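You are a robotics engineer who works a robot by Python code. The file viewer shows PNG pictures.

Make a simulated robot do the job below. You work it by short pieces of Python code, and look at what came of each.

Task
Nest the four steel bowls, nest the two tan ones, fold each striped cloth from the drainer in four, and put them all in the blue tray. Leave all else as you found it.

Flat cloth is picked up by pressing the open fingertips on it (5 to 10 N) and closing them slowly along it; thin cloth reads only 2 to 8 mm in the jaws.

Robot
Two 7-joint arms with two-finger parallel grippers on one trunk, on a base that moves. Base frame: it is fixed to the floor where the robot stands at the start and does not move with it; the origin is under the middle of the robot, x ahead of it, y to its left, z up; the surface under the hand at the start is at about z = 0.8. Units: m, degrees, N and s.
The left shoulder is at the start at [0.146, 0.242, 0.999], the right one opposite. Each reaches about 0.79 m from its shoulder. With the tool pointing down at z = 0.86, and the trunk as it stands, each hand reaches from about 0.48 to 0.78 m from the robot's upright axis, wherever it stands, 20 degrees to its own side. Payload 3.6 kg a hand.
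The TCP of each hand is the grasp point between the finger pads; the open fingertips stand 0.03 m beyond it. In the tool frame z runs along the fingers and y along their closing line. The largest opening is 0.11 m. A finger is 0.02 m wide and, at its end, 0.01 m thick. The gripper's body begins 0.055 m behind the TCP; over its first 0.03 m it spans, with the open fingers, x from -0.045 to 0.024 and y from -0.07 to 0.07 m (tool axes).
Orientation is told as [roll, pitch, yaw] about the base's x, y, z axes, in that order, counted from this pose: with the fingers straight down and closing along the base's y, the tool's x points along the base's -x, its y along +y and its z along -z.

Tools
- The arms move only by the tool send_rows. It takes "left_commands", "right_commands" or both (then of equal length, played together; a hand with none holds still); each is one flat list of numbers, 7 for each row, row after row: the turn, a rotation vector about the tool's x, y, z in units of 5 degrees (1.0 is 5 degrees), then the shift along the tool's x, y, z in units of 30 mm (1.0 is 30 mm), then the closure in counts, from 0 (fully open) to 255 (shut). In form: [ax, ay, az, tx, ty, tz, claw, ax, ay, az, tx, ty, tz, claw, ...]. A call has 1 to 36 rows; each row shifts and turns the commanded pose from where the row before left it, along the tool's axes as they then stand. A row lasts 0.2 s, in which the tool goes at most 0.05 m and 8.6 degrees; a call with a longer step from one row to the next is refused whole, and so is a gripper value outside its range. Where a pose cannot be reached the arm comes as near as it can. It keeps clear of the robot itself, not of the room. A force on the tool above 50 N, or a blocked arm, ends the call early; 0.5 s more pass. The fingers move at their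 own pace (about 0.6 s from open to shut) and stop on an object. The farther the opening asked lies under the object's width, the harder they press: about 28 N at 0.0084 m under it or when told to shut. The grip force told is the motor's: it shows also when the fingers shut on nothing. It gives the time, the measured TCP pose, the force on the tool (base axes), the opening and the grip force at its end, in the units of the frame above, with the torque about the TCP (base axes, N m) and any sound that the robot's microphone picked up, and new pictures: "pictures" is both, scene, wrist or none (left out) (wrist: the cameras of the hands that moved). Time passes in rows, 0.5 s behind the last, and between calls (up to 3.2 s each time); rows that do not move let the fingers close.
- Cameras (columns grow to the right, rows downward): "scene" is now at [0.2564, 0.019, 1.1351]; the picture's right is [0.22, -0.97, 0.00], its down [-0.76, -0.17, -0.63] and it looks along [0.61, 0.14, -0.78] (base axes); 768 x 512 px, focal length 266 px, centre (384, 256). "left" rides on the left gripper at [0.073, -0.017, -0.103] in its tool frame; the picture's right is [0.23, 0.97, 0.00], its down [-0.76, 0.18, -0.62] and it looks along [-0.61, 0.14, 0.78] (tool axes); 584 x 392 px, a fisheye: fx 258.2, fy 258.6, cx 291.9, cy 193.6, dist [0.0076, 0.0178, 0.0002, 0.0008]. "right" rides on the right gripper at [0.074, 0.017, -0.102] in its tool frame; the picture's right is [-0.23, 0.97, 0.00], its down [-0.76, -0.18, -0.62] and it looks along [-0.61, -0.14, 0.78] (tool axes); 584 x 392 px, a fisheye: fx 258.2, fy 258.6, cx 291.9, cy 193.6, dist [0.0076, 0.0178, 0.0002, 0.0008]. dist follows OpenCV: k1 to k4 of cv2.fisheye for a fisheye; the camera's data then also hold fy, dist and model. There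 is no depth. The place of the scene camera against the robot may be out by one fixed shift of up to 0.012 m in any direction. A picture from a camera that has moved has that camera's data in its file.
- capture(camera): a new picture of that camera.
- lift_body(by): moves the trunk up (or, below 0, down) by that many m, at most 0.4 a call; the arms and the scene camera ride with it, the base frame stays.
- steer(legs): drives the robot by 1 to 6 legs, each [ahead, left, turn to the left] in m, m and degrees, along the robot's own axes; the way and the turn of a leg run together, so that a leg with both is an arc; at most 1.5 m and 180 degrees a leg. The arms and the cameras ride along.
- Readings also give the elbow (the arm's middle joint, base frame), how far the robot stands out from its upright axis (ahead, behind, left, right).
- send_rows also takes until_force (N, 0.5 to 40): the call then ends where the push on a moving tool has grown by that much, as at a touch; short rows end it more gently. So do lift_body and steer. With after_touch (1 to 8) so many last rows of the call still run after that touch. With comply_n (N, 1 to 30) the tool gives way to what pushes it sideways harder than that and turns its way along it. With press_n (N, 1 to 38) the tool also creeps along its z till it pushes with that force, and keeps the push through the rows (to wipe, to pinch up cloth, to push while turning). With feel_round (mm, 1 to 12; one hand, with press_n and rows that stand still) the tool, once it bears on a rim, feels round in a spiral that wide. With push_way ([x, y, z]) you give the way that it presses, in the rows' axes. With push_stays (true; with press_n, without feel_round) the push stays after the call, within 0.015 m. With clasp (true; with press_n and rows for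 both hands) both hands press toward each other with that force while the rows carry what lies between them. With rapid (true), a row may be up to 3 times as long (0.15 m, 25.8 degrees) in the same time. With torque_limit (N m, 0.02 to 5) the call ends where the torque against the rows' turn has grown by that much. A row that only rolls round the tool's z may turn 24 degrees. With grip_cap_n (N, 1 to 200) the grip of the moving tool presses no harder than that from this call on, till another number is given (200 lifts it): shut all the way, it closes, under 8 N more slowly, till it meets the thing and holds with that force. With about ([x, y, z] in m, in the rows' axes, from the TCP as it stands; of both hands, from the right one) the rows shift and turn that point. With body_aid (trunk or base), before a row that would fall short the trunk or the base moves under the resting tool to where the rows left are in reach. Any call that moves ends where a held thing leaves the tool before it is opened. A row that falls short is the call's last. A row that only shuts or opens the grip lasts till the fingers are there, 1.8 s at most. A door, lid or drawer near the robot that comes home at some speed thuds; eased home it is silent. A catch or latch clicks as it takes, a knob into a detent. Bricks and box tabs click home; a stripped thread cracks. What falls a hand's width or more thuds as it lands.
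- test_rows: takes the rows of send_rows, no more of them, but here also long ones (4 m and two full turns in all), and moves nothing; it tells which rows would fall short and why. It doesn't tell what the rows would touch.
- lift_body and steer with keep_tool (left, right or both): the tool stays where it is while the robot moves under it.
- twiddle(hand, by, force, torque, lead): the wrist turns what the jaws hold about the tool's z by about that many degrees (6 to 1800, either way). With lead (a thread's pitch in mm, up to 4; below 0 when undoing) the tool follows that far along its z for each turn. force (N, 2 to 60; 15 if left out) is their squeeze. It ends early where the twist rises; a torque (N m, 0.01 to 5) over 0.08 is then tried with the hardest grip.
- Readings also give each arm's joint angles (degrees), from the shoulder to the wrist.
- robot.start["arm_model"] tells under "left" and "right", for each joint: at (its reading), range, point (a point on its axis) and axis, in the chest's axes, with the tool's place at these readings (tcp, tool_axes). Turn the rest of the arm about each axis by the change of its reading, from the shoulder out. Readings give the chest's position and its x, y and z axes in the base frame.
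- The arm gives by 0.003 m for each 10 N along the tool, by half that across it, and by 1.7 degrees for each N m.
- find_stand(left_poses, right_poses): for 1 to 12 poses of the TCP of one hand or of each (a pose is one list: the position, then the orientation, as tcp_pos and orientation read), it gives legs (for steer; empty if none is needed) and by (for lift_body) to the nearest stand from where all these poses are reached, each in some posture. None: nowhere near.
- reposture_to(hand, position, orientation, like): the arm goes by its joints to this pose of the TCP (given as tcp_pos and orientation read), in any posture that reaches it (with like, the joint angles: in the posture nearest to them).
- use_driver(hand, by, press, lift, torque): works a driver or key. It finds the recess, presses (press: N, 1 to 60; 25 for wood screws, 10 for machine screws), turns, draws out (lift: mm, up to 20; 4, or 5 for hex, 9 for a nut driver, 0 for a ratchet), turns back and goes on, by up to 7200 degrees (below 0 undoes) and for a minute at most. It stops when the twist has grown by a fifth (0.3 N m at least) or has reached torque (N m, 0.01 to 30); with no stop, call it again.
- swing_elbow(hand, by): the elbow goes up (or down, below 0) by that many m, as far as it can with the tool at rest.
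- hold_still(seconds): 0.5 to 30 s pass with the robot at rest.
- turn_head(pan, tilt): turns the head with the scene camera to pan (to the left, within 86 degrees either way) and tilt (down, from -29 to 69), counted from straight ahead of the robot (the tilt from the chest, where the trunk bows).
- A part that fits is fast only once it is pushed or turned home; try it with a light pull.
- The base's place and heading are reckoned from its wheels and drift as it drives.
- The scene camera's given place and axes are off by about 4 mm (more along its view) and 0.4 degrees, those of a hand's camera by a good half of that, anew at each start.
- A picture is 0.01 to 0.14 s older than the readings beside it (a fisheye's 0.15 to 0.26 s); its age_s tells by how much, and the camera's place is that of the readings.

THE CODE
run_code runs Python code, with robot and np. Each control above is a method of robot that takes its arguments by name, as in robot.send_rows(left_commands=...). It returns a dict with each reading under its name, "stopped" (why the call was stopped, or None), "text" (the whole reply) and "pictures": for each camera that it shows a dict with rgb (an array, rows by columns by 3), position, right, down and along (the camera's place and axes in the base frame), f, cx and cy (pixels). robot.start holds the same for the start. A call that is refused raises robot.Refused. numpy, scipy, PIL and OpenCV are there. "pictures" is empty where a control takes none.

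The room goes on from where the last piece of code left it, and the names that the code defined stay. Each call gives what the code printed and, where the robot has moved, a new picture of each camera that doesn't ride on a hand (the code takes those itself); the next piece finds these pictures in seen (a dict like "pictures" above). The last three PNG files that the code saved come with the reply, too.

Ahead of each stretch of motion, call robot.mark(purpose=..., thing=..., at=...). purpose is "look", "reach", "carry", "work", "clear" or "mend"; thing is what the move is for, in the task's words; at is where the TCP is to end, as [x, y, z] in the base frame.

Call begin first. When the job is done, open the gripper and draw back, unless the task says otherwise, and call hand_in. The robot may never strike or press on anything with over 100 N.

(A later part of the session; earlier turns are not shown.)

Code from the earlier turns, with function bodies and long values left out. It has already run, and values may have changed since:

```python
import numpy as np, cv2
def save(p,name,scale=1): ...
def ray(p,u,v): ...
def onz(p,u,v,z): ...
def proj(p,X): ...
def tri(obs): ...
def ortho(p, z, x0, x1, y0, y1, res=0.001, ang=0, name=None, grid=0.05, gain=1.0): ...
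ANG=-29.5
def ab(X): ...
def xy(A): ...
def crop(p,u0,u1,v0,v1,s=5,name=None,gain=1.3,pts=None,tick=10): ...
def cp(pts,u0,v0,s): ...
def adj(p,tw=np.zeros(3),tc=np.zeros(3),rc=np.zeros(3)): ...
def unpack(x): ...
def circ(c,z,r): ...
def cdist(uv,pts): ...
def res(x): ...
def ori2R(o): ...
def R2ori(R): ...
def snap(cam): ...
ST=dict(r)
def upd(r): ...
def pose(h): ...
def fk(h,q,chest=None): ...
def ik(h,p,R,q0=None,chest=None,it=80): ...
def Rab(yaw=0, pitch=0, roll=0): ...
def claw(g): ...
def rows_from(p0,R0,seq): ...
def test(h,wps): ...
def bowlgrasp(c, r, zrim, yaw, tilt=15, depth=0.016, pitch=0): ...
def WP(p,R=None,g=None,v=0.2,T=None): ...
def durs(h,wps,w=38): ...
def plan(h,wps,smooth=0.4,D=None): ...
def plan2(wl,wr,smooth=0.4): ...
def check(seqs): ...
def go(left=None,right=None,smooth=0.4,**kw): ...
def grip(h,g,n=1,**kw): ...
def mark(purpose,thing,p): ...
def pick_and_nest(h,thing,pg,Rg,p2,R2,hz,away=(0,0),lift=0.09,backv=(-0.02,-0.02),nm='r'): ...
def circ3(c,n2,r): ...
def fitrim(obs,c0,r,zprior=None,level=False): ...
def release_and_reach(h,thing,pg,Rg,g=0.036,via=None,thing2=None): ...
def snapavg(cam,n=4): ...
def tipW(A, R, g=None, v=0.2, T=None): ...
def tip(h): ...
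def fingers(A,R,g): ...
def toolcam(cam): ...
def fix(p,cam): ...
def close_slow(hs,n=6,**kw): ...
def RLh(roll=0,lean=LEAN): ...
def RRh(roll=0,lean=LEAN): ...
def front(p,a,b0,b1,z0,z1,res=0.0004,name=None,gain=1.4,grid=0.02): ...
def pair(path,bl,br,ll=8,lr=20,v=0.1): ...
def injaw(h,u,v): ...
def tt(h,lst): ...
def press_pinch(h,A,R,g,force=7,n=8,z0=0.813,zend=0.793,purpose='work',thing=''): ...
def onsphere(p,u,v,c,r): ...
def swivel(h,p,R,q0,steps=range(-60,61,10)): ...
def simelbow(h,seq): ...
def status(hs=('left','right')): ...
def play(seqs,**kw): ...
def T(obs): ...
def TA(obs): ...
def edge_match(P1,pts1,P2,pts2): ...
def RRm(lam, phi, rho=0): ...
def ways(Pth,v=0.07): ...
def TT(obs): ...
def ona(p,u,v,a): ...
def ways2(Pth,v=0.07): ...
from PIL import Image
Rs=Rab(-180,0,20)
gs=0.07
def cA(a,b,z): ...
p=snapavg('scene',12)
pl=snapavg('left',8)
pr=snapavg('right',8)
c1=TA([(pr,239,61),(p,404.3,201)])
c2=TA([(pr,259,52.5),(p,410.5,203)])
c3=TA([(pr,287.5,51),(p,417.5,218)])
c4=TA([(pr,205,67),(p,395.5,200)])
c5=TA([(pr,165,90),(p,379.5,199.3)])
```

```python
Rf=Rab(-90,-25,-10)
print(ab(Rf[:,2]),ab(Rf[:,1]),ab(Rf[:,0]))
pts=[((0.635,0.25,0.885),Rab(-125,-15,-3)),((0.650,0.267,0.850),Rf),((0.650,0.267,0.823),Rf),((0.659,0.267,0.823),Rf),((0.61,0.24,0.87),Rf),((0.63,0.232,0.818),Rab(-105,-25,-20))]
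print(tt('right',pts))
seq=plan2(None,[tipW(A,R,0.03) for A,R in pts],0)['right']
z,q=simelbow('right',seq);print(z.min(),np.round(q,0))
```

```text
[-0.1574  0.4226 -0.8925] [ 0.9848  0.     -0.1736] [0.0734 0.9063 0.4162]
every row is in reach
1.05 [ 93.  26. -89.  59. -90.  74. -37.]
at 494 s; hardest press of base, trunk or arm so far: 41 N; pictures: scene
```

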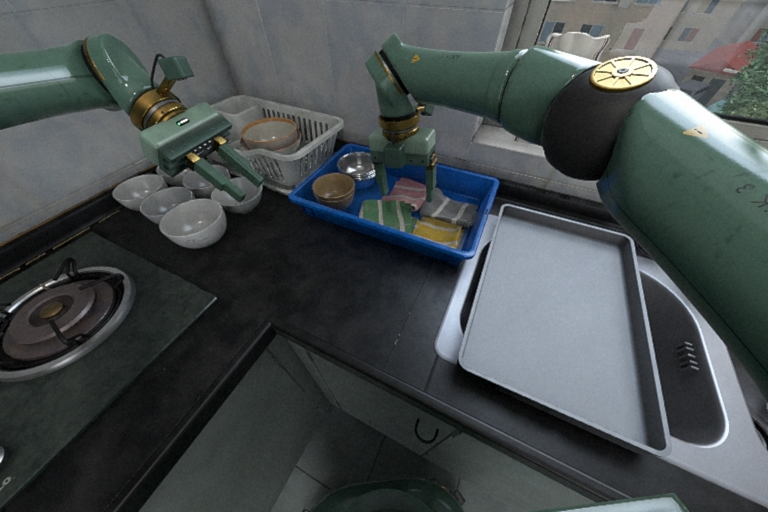

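```python
mark('mend','green striped cloth',xy([0.655,0.267,0.823])-0.03*Rf[:,2])
go(right=[tipW((0.638,0.255,0.882),Rab(-115,-18,-5),0.04,v=0.1),tipW((0.650,0.267,0.851),Rf,0.03,v=0.08)],smooth=0.3)
p=snapavg('scene',8);pl=snapavg('left',6);pr=snapavg('right',6)
crop(pr,200,400,20,200,5,'r1.png',gain=1.7)
crop(pl,90,190,15,105,10,'l1.png',gain=1.9)
crop(p,365,440,170,235,13,'s1.png',gain=1.7)
for nm,c in dict(c1=c1,c2=c2,c4=c4,c5=c5).items(): print(nm,proj(pr,xy(c)),proj(pl,xy(c)))
for z in (0.851,0.836,0.823):
    c=xy([0.650,0.267,z])+0.015*Rf[:,1]
    print(z,proj(pr,c+0.01*Rf[:,0]),proj(pr,c-0.01*Rf[:,0]))
```

```text
right tips [0.6502 0.2671 0.8516] ori [-11.0, 24.7, -123.8] F [-0.4, 0.4, -1.1] gap 0.0304 grip 0.0 q [99.1, 13.9, -92.1, 40.4, -91.0, 82.9, -61.0] elbow [ 0.5004 -0.0476  1.0749]
  rows 14 err [ 0.0002 -0.      0.0006] 0.3 chest [0.0841, -0.0001, 1.1038]
c1 [[310.7204 162.6697]] [[126.9497  49.7607]]
c2 [[318.0842 184.4133]] [[130.8949  42.9214]]
c4 [[310.3875 123.1832]] [[119.6597  66.0693]]
c5 [[291.7742  69.959 ]] [[113.906   91.7032]]
0.851 [[315.6486 127.762 ]] [[321.423 157.38 ]]
0.836 [[319.8876 127.1865]] [[324.9247 154.3161]]
0.823 [[322.9838 126.7731]] [[327.5084 152.0568]]
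at 497 s; hardest press of base, trunk or arm so far: 41 N; pictures: scene, r1.png, l1.png, s1.png
```

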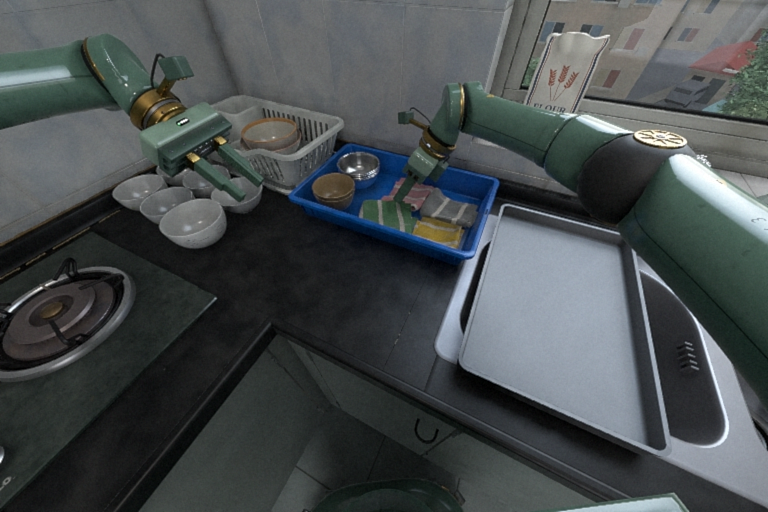

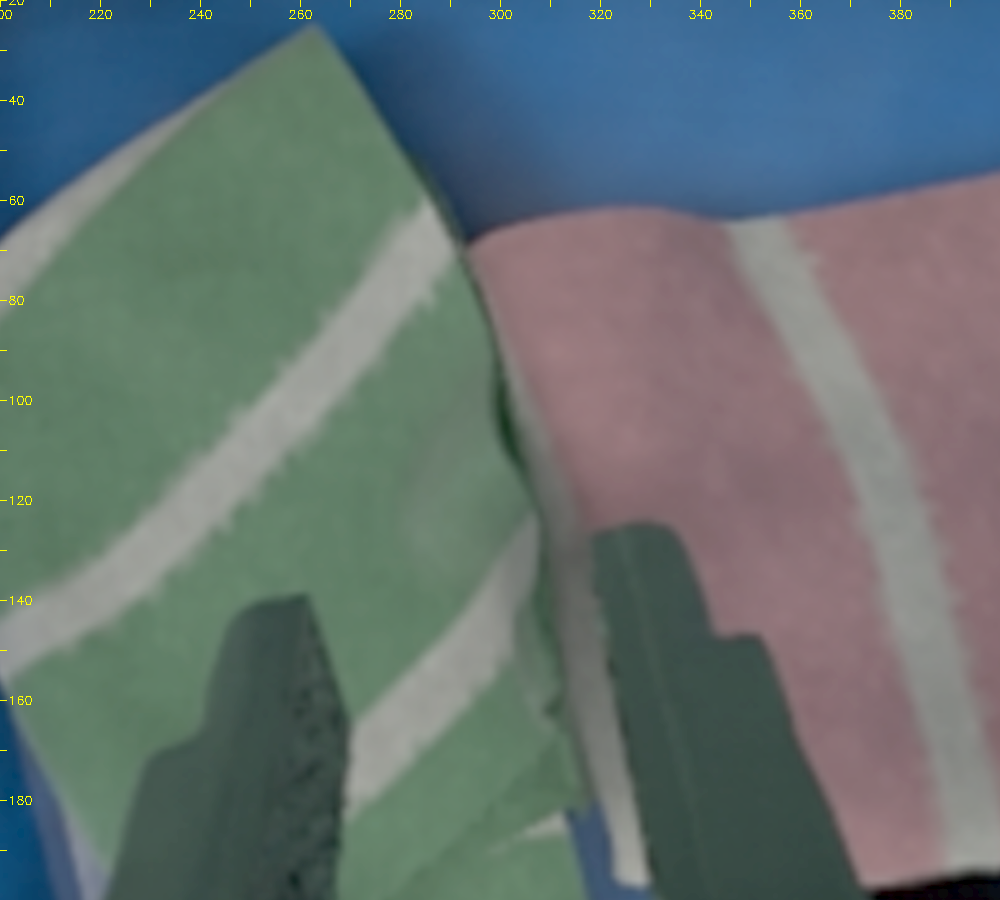

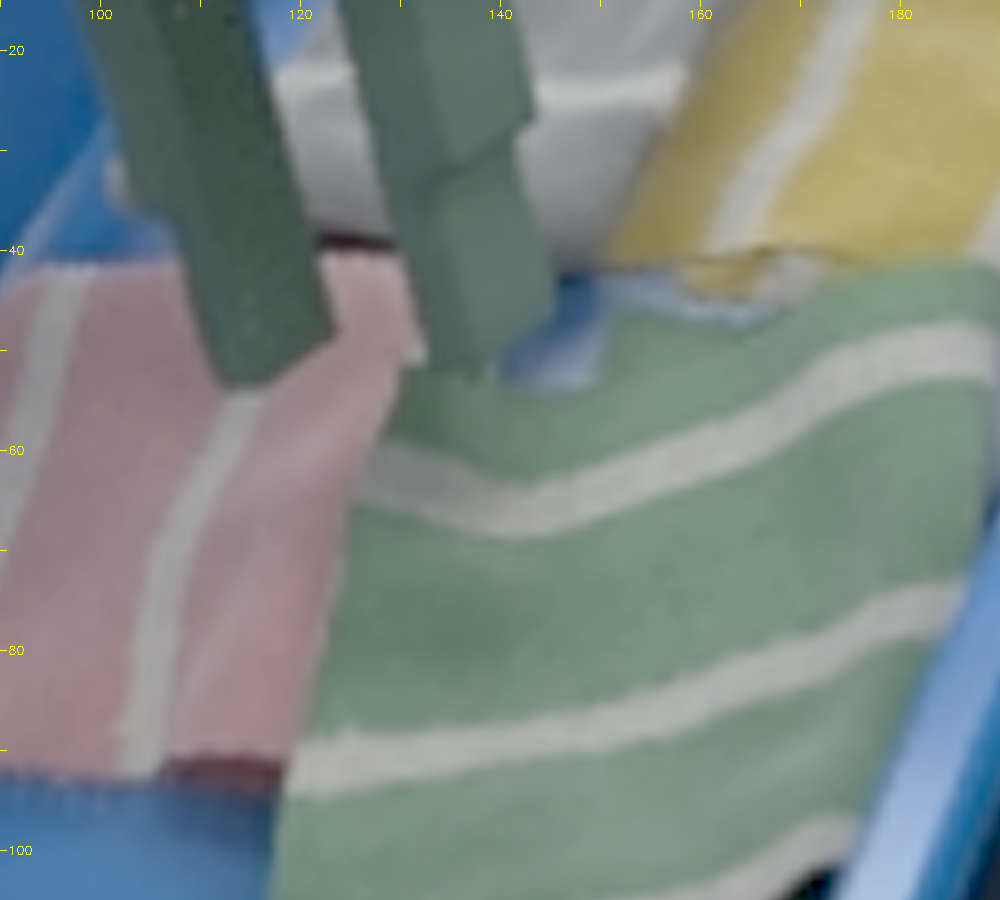

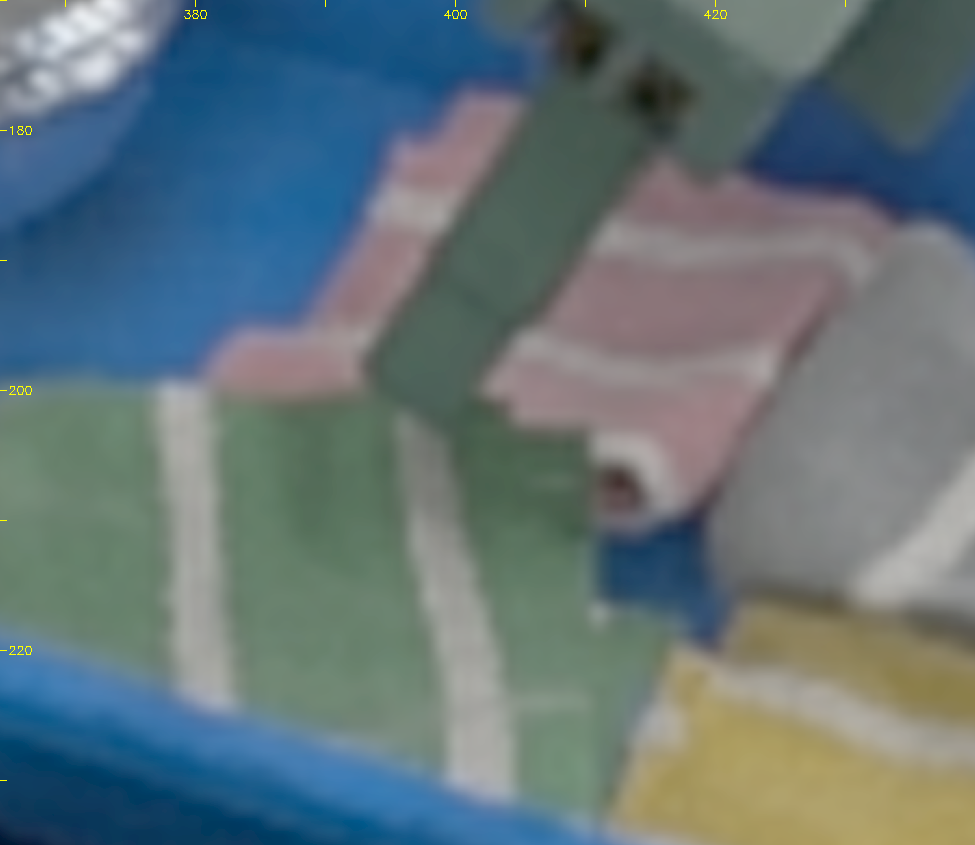

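```python
go(right=[tipW((0.646,0.266,0.838),Rf,0.03,v=0.04),tipW((0.645,0.266,0.824),Rf,0.03,v=0.03)],smooth=0,until_force=4,quiet=True)
print(tip('right'),ST['right_wrist_force'])
pr=snapavg('right',3);crop(pr,200,400,20,200,5,'r0.png',gain=1.7)
go(right=[tipW((0.650,0.266,0.824),Rf,0.014,T=0.4),tipW((0.653,0.266,0.824),Rf,0.0,T=0.4),tipW((0.653,0.266,0.824),Rf,0.0,T=0.6),tipW((0.640,0.262,0.838),Rf,0.0,v=0.03)],smooth=0)
p=snapavg('scene',8);pl=snapavg('left',6);pr=snapavg('right',6)
crop(pr,180,420,0,220,4,'r1.png',gain=1.7)
crop(pl,90,210,15,130,8,'l1.png',gain=1.9)
```

```text
[0.6457 0.2661 0.8229] [-0.4, -0.2, -0.3]
right tips [0.6396 0.2614 0.8382] ori [-10.8, 24.7, -124.0] F [-0.5, 0.3, -0.4] gap 0.0027 grip 28.2 q [97.8, 17.4, -92.1, 48.0, -92.0, 79.2, -55.8] elbow [ 0.5064 -0.0663  1.068 ]
  rows 11 err [-0.0007 -0.0003  0.0002] 0.2 chest [0.0842, -0.0001, 1.1038]
at 501 s; hardest press of base, trunk or arm so far: 41 N; pictures: scene, r0.png, r1.png, l1.png
```

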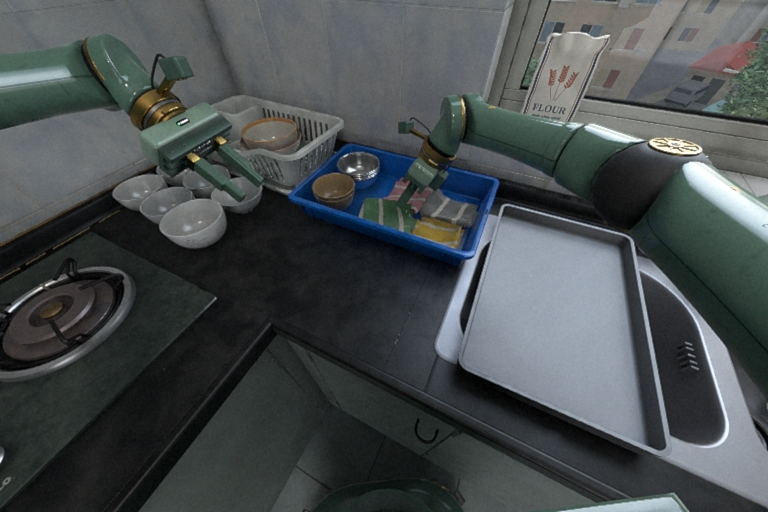

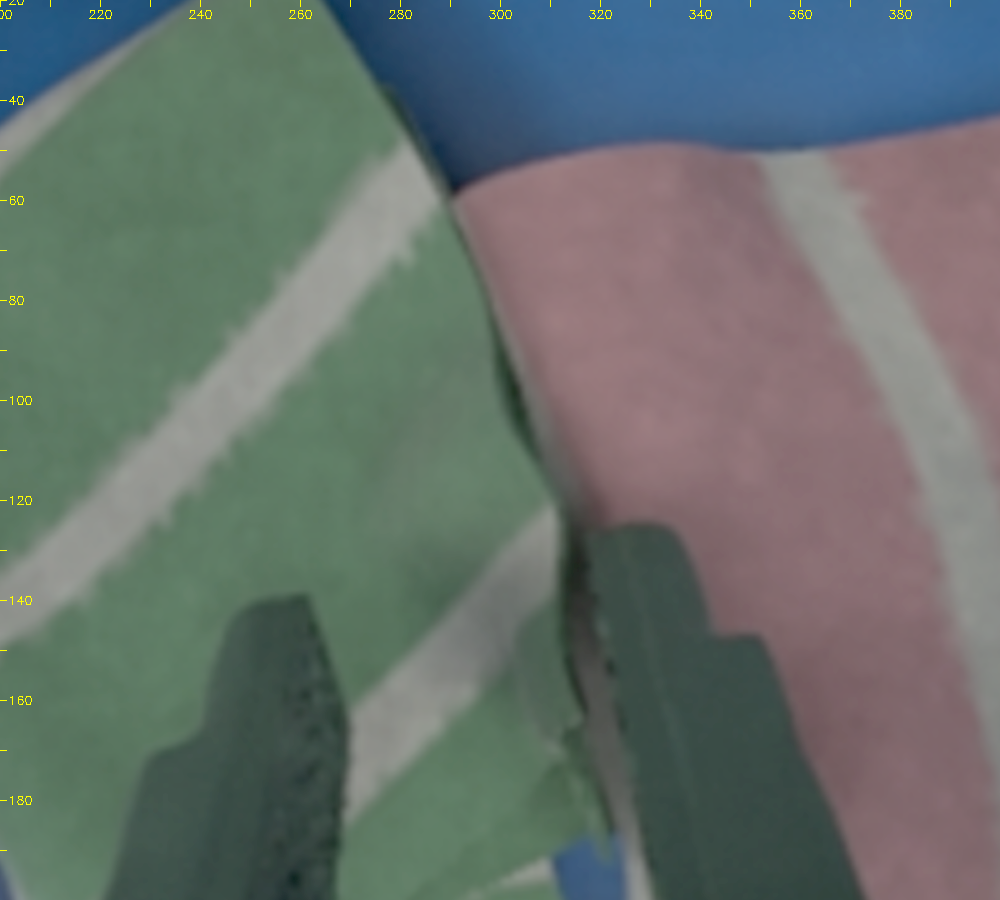

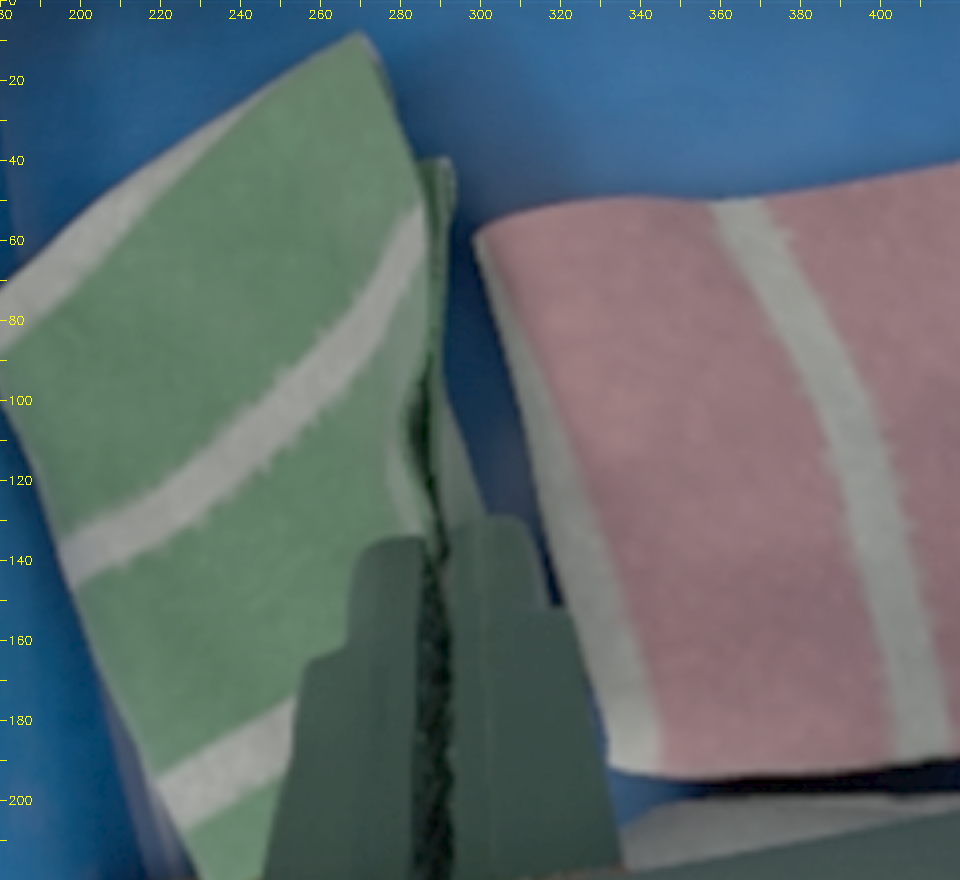

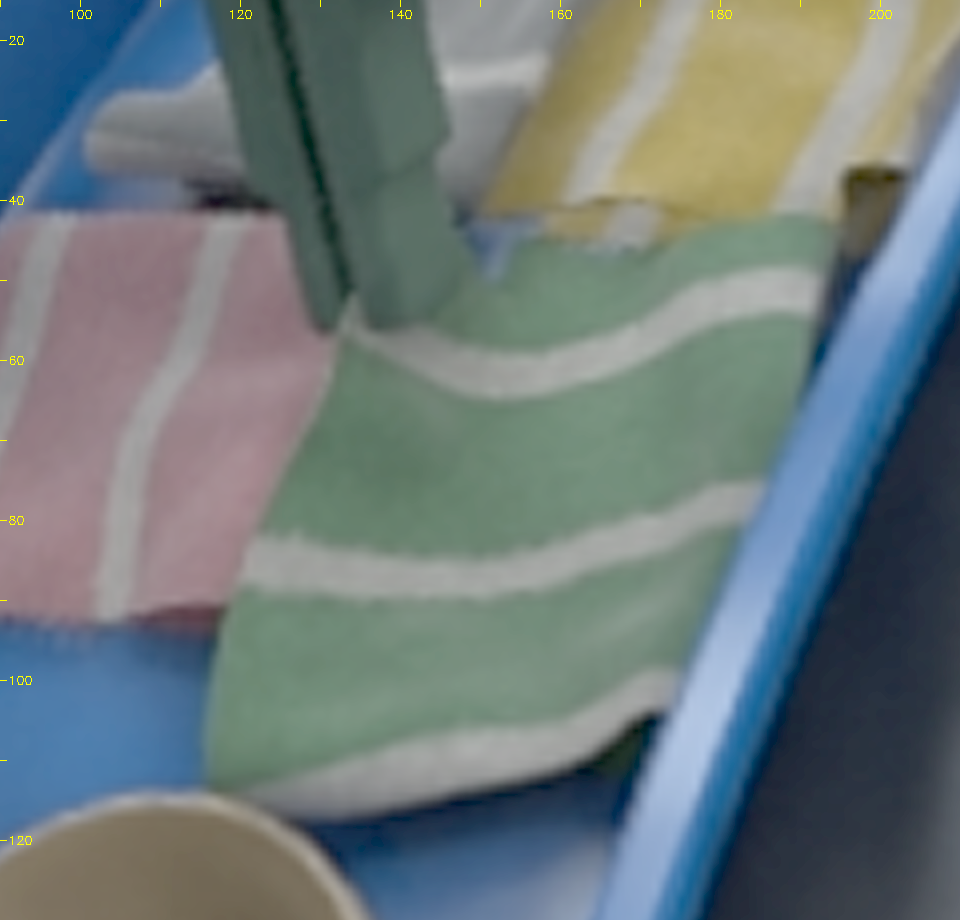

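```python
mark('mend','green striped cloth',xy([0.63,0.232,0.82])-0.03*Rf[:,2])
Rg=Rab(-90,-22,-22)
print(tt('right',[((0.625,0.253,0.860),Rf),((0.615,0.232,0.862),Rg)]))
go(right=[tipW((0.625,0.253,0.860),Rab(-90,-24,-15),None,v=0.04),tipW((0.615,0.232,0.862),Rg,None,v=0.04)],smooth=0.2)
p=snapavg('scene',8);pl=snapavg('left',6);pr=snapavg('right',6)
crop(pr,150,420,0,240,4,'r1.png',gain=1.7)
crop(pl,90,210,5,130,8,'l1.png',gain=1.9)
crop(p,345,440,175,245,11,'s1.png',gain=1.7)
```

```text
every row is in reach
right tips [0.6148 0.2315 0.8628] ori [-23.4, 20.1, -128.2] F [0.0, 0.2, -1.0] gap 0.0027 grip 28.3 q [99.9, 19.2, -92.9, 46.7, -87.5, 93.5, -61.0] elbow [ 0.5093 -0.0761  1.0789]
  rows 7 err [-0.0004 -0.0002  0.0009] 0.3 chest [0.0841, -0.0002, 1.1038]
at 503 s; hardest press of base, trunk or arm so far: 41 N; pictures: scene, r1.png, l1.png, s1.png
```

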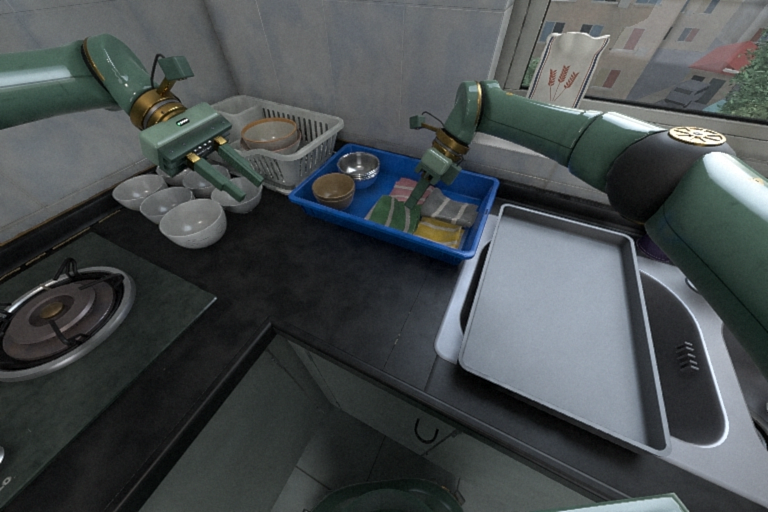

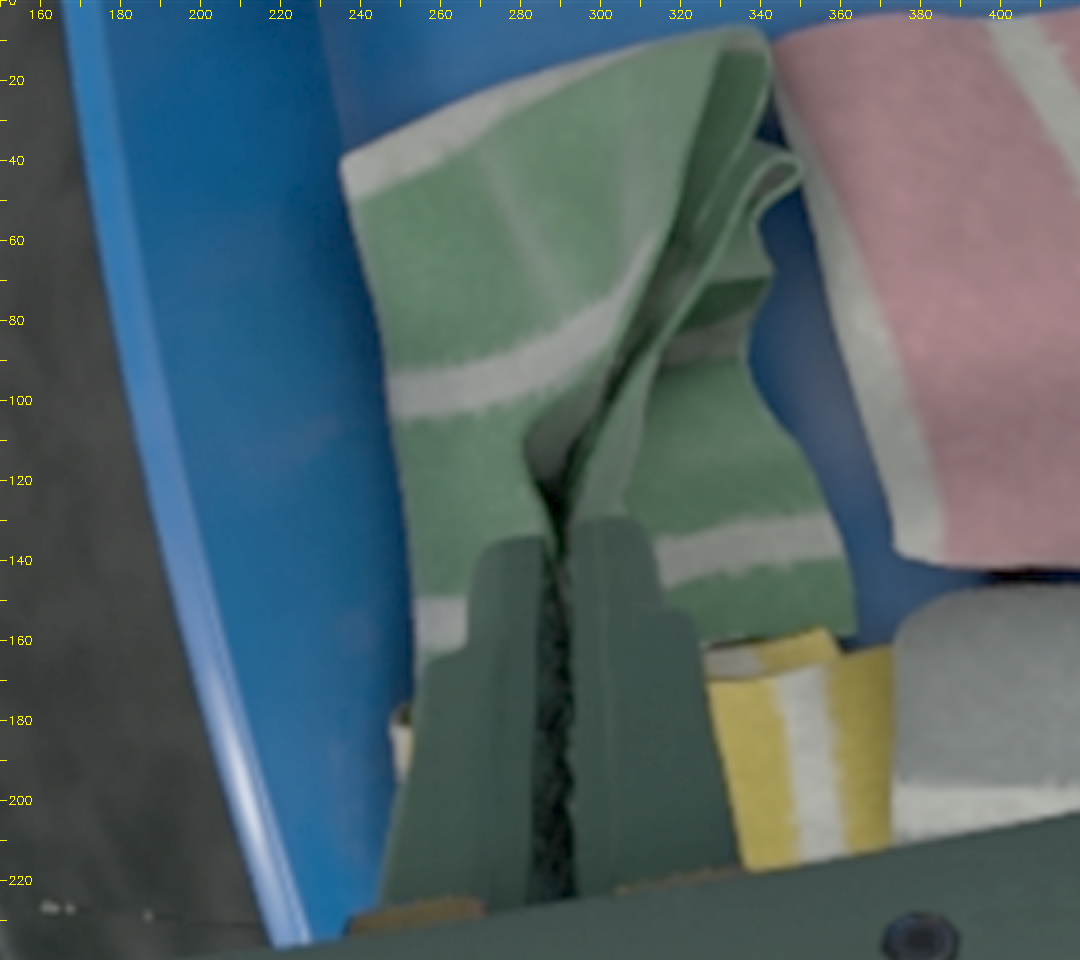

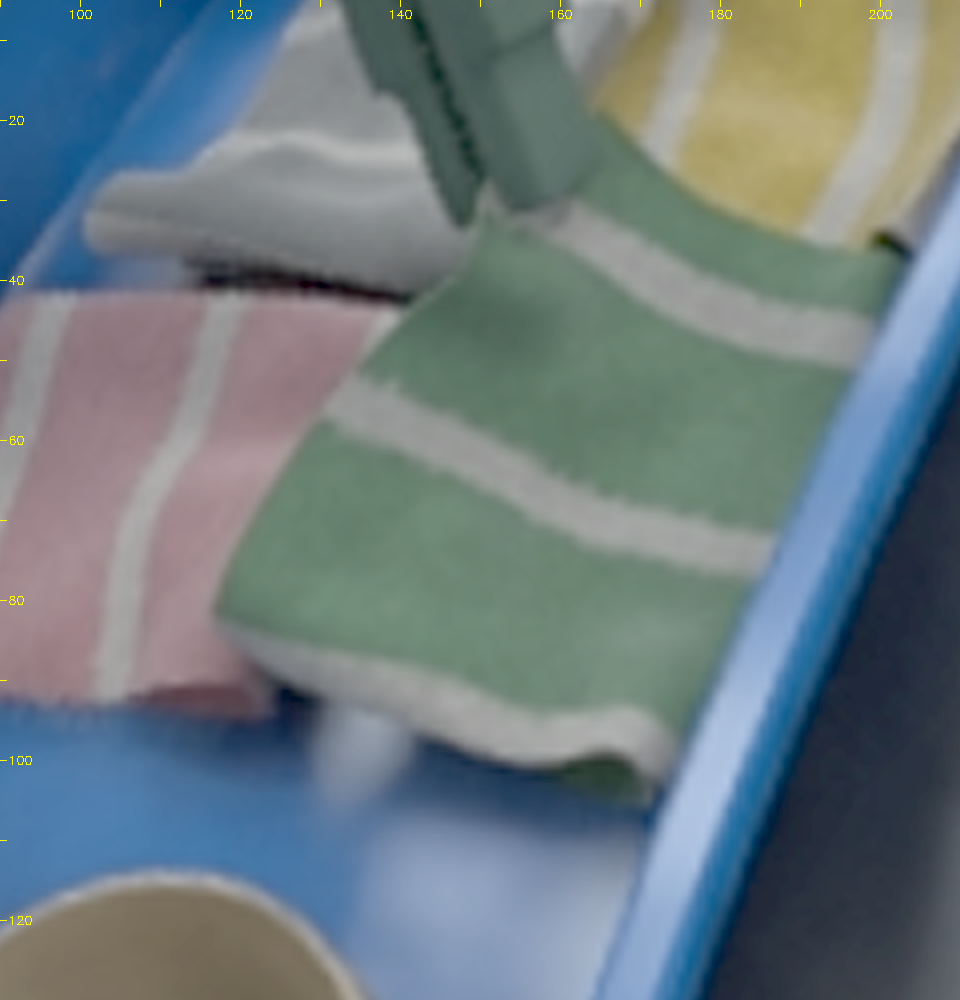

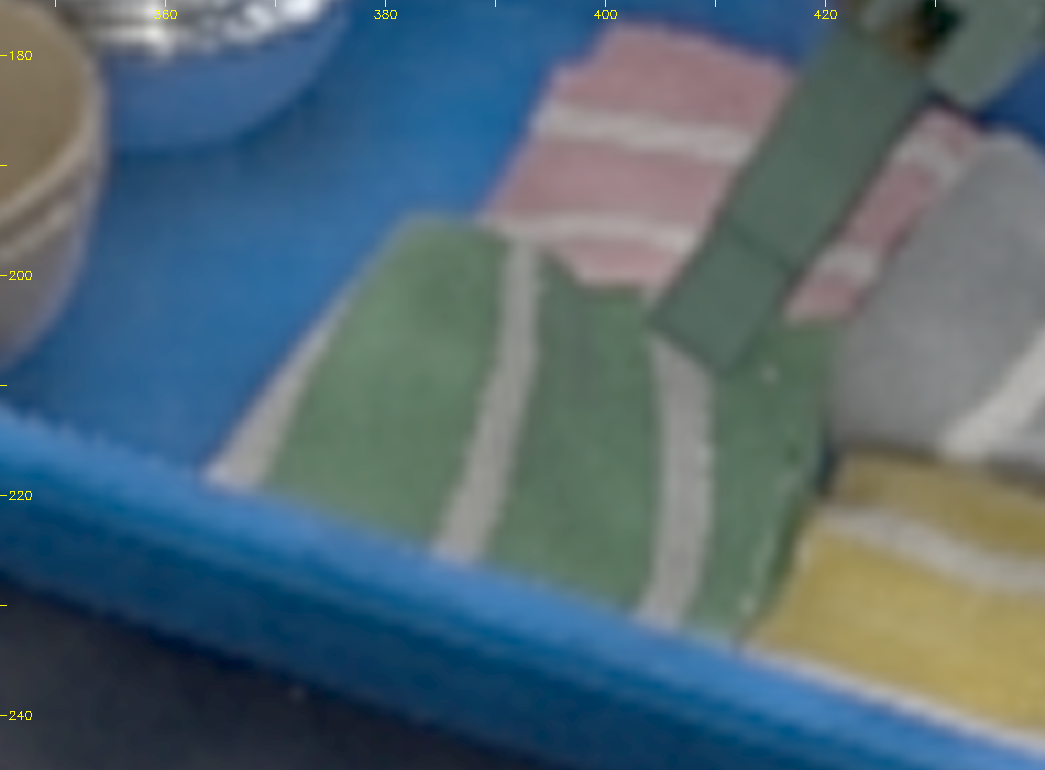

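```python
pr=snapavg('right',12);prA=pr
crop(pr,270,390,0,180,7,'r1.png',gain=2.3)
ortho(pr,0.805,0.54,0.69,0.18,0.35,res=0.0002,ang=ANG,name='o1.png',gain=2.2)
for nm,uv in dict(corner=(363.5,158),e1=(358,130),e2=(337,88),e3=(343,68),loop=(350,42),in1=(312,90),in2=(306,126)).items():
    print(nm,[ab(onz(pr,*uv,z)) for z in (0.805,0.825,0.845)])
print(ab(pr['position']))
p=snapavg('scene',12)
crop(p,395,435,195,240,22,'s1.png',gain=2.0)
```

```text
corner [array([0.6415, 0.2091, 0.805 ]), array([0.6461, 0.2131, 0.825 ]), array([0.6507, 0.2171, 0.845 ])]
e1 [array([0.6409, 0.2308, 0.805 ]), array([0.6456, 0.2326, 0.825 ]), array([0.6502, 0.2343, 0.845 ])]
e2 [array([0.6313, 0.2648, 0.805 ]), array([0.6369, 0.263 , 0.825 ]), array([0.6426, 0.2612, 0.845 ])]
e3 [array([0.6392, 0.2787, 0.805 ]), array([0.644 , 0.2755, 0.825 ]), array([0.6488, 0.2722, 0.845 ])]
loop [array([0.6489, 0.2968, 0.805 ]), array([0.6527, 0.2917, 0.825 ]), array([0.6565, 0.2865, 0.845 ])]
in1 [array([0.6112, 0.2677, 0.805 ]), array([0.6189, 0.2656, 0.825 ]), array([0.6267, 0.2635, 0.845 ])]
in2 [array([0.5996, 0.2406, 0.805 ]), array([0.6085, 0.2413, 0.825 ]), array([0.6175, 0.242 , 0.845 ])]
[0.6854 0.2475 0.9967]
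at 503 s; hardest press of base, trunk or arm so far: 41 N; pictures: r1.png, o1.png, s1.png
```

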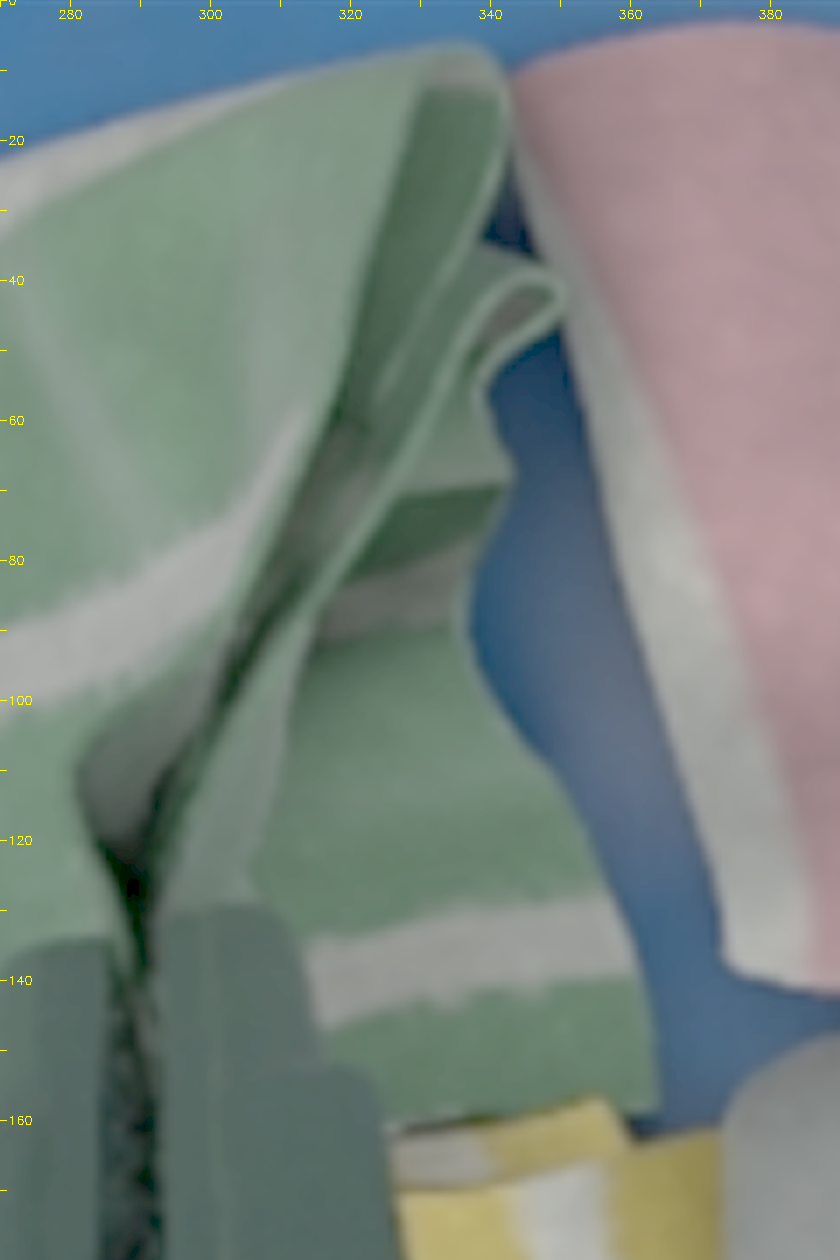

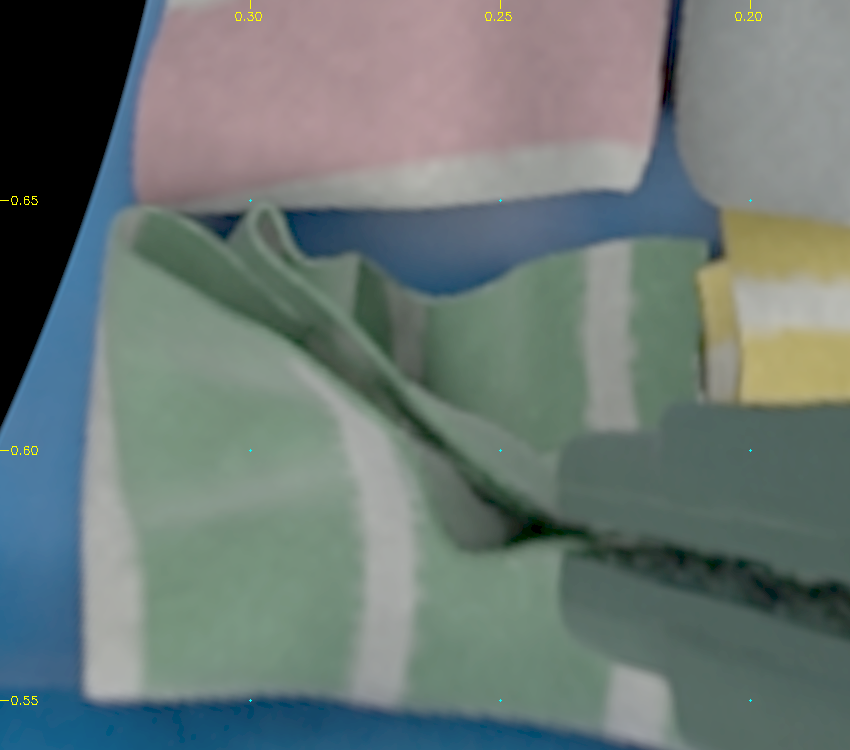

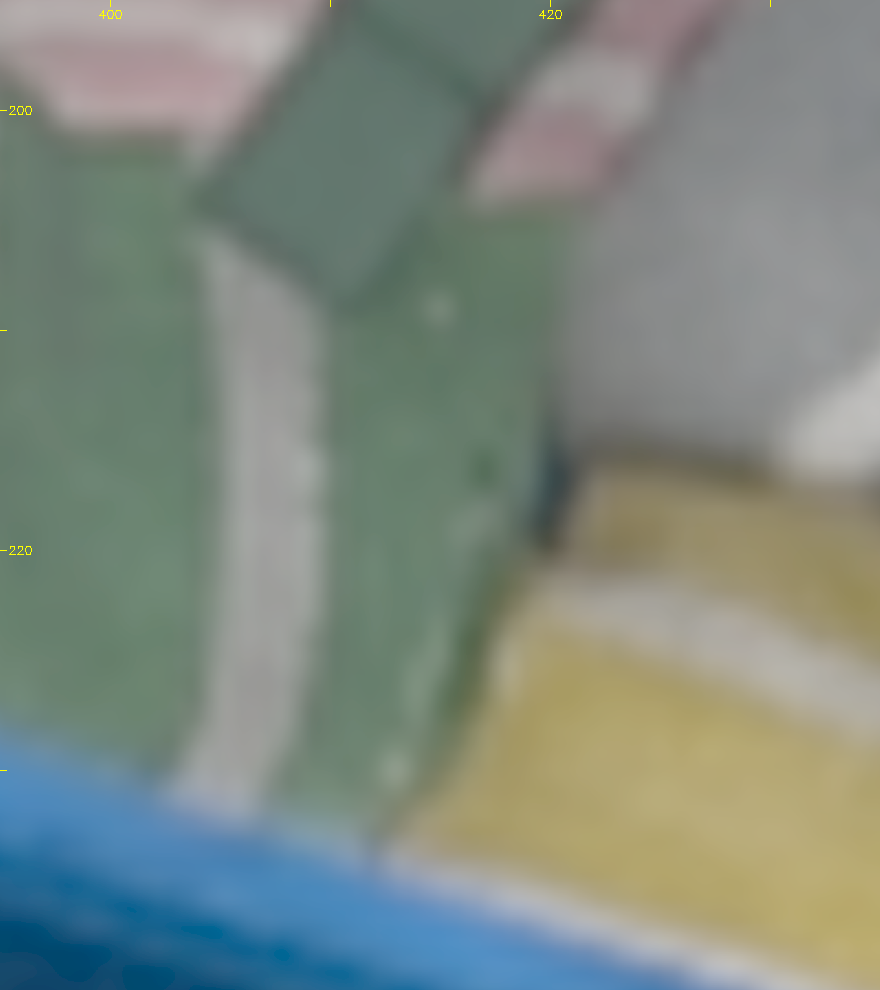

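```python
Rh=Rab(-90,-22,-32)
print(tt('right',[((0.624,0.238,0.845),Rab(-90,-22,-28)),((0.630,0.240,0.821),Rh),(np.array([0.630,0.240,0.821])-0.05*ab(Rh[:,2]),Rh)]))
mark('mend','green striped cloth',xy([0.630,0.240,0.821])-0.03*Rh[:,2])
go(right=[tipW((0.623,0.238,0.845),Rab(-90,-22,-28),None,v=0.04),tipW((0.630,0.240,0.821),Rh,None,v=0.04)],smooth=0.2,until_force=4)
p=snapavg('scene',8);pl=snapavg('left',6);pr=snapavg('right',6)
crop(pr,150,420,0,240,4,'r1.png',gain=1.9)
crop(pl,90,210,5,130,8,'l1.png',gain=1.9)
crop(p,345,440,175,245,11,'s1.png',gain=1.7)
```

```text
right hand would fall short: row 2, 3 (row 2: the arm is stretched; short by 0.028 m and 4.0 degrees; the last pose is in reach with the trunk moved by -0.2 m; with body_aid the robot looks for a place from which the rows are in reach)
Traceback (most recent call last):
  File "code212", line 4, in <module>
    go(right=[tipW((0.623,0.238,0.845),Rab(-90,-22,-28),None,v=0.04),tipW((0.630,0.240,0.821),Rh,None,v=0.04)],smooth=0.2,until_force=4)
    ~~^^^^^^^^^^^^^^^^^^^^^^^^^^^^^^^^^^^^^^^^^^^^^^^^^^^^^^^^^^^^^^^^^^^^^^^^^^^^^^^^^^^^^^^^^^^^^^^^^^^^^^^^^^^^^^^^^^^^^^^^^^^^^^^^^^
  File "code9", line 67, in go
    def go(left=None,right=None,smooth=0.4,**kw): return play(plan2(left,right,smooth),**kw)
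                                                         ~~~~^^^^^^^^^^^^^^^^^^^^^^^^^^^^^^^
  File "code84", line 7, in play
    return _play(seqs,**kw)
  File "code9", line 53, in play
    if 'short' in t: raise RuntimeError(t)
                     ^^^^^^^^^^^^^^^^^^^^^
RuntimeError: right hand would fall short: row 5, 6, 7, 8 (row 5: the arm is stretched; short by 0.007 m and 1.0 degrees; the last pose is in reach with the trunk moved by -0.15 m; with body_aid the robot looks for a place from which the rows are in reach)
at 503 s; hardest press of base, trunk or arm so far: 41 N; pictures: scene
```

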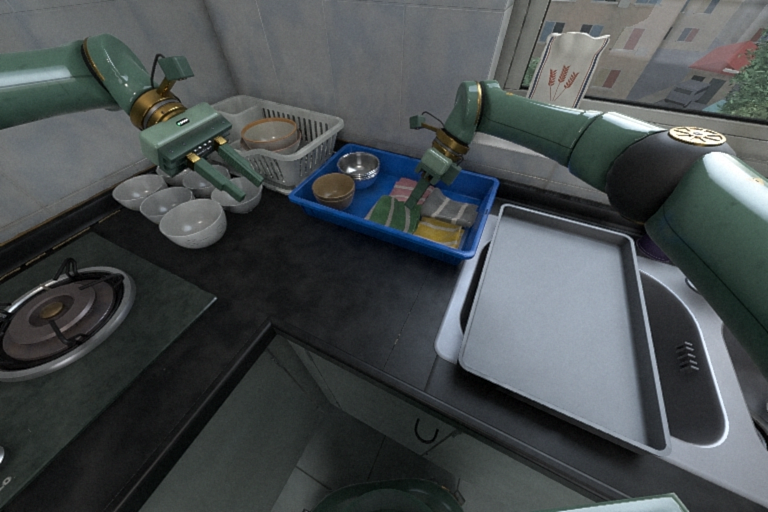

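```python
Rh=Rab(-90,-25,-21)
t=tt('right',[((0.623,0.238,0.845),Rab(-90,-23,-22)),((0.630,0.240,0.820),Rh),((0.640,0.225,0.865),Rab(-90,-25,-15))]);print(t)
mark('mend','green striped cloth',xy([0.630,0.240,0.820])-0.03*Rh[:,2])
go(right=[tipW((0.623,0.238,0.845),Rab(-90,-23,-22),None,v=0.04),tipW((0.630,0.240,0.820),Rh,None,v=0.04)],smooth=0.2,until_force=4)
p=snapavg('scene',8);pl=snapavg('left',6);pr=snapavg('right',6)
crop(pr,150,420,0,240,4,'r1.png',gain=1.9)
crop(pl,90,210,5,130,8,'l1.png',gain=1.9)
crop(p,345,440,175,245,11,'s1.png',gain=1.7)
```

```text
every row is in reach
right tips [0.6296 0.241  0.8197] ori [-23.1, 23.4, -128.8] F [0.0, -0.6, 0.2] gap 0.0027 grip 28.3 q [94.7, 15.2, -91.3, 36.6, -85.9, 89.7, -67.7] elbow [ 0.5003 -0.0558  1.0521]
  rows 7 err [ 0.0003  0.001  -0.0004] 0.3 chest [0.0841, -0.0002, 1.1038]
at 506 s; hardest press of base, trunk or arm so far: 41 N; pictures: scene, r1.png, l1.png, s1.png
```

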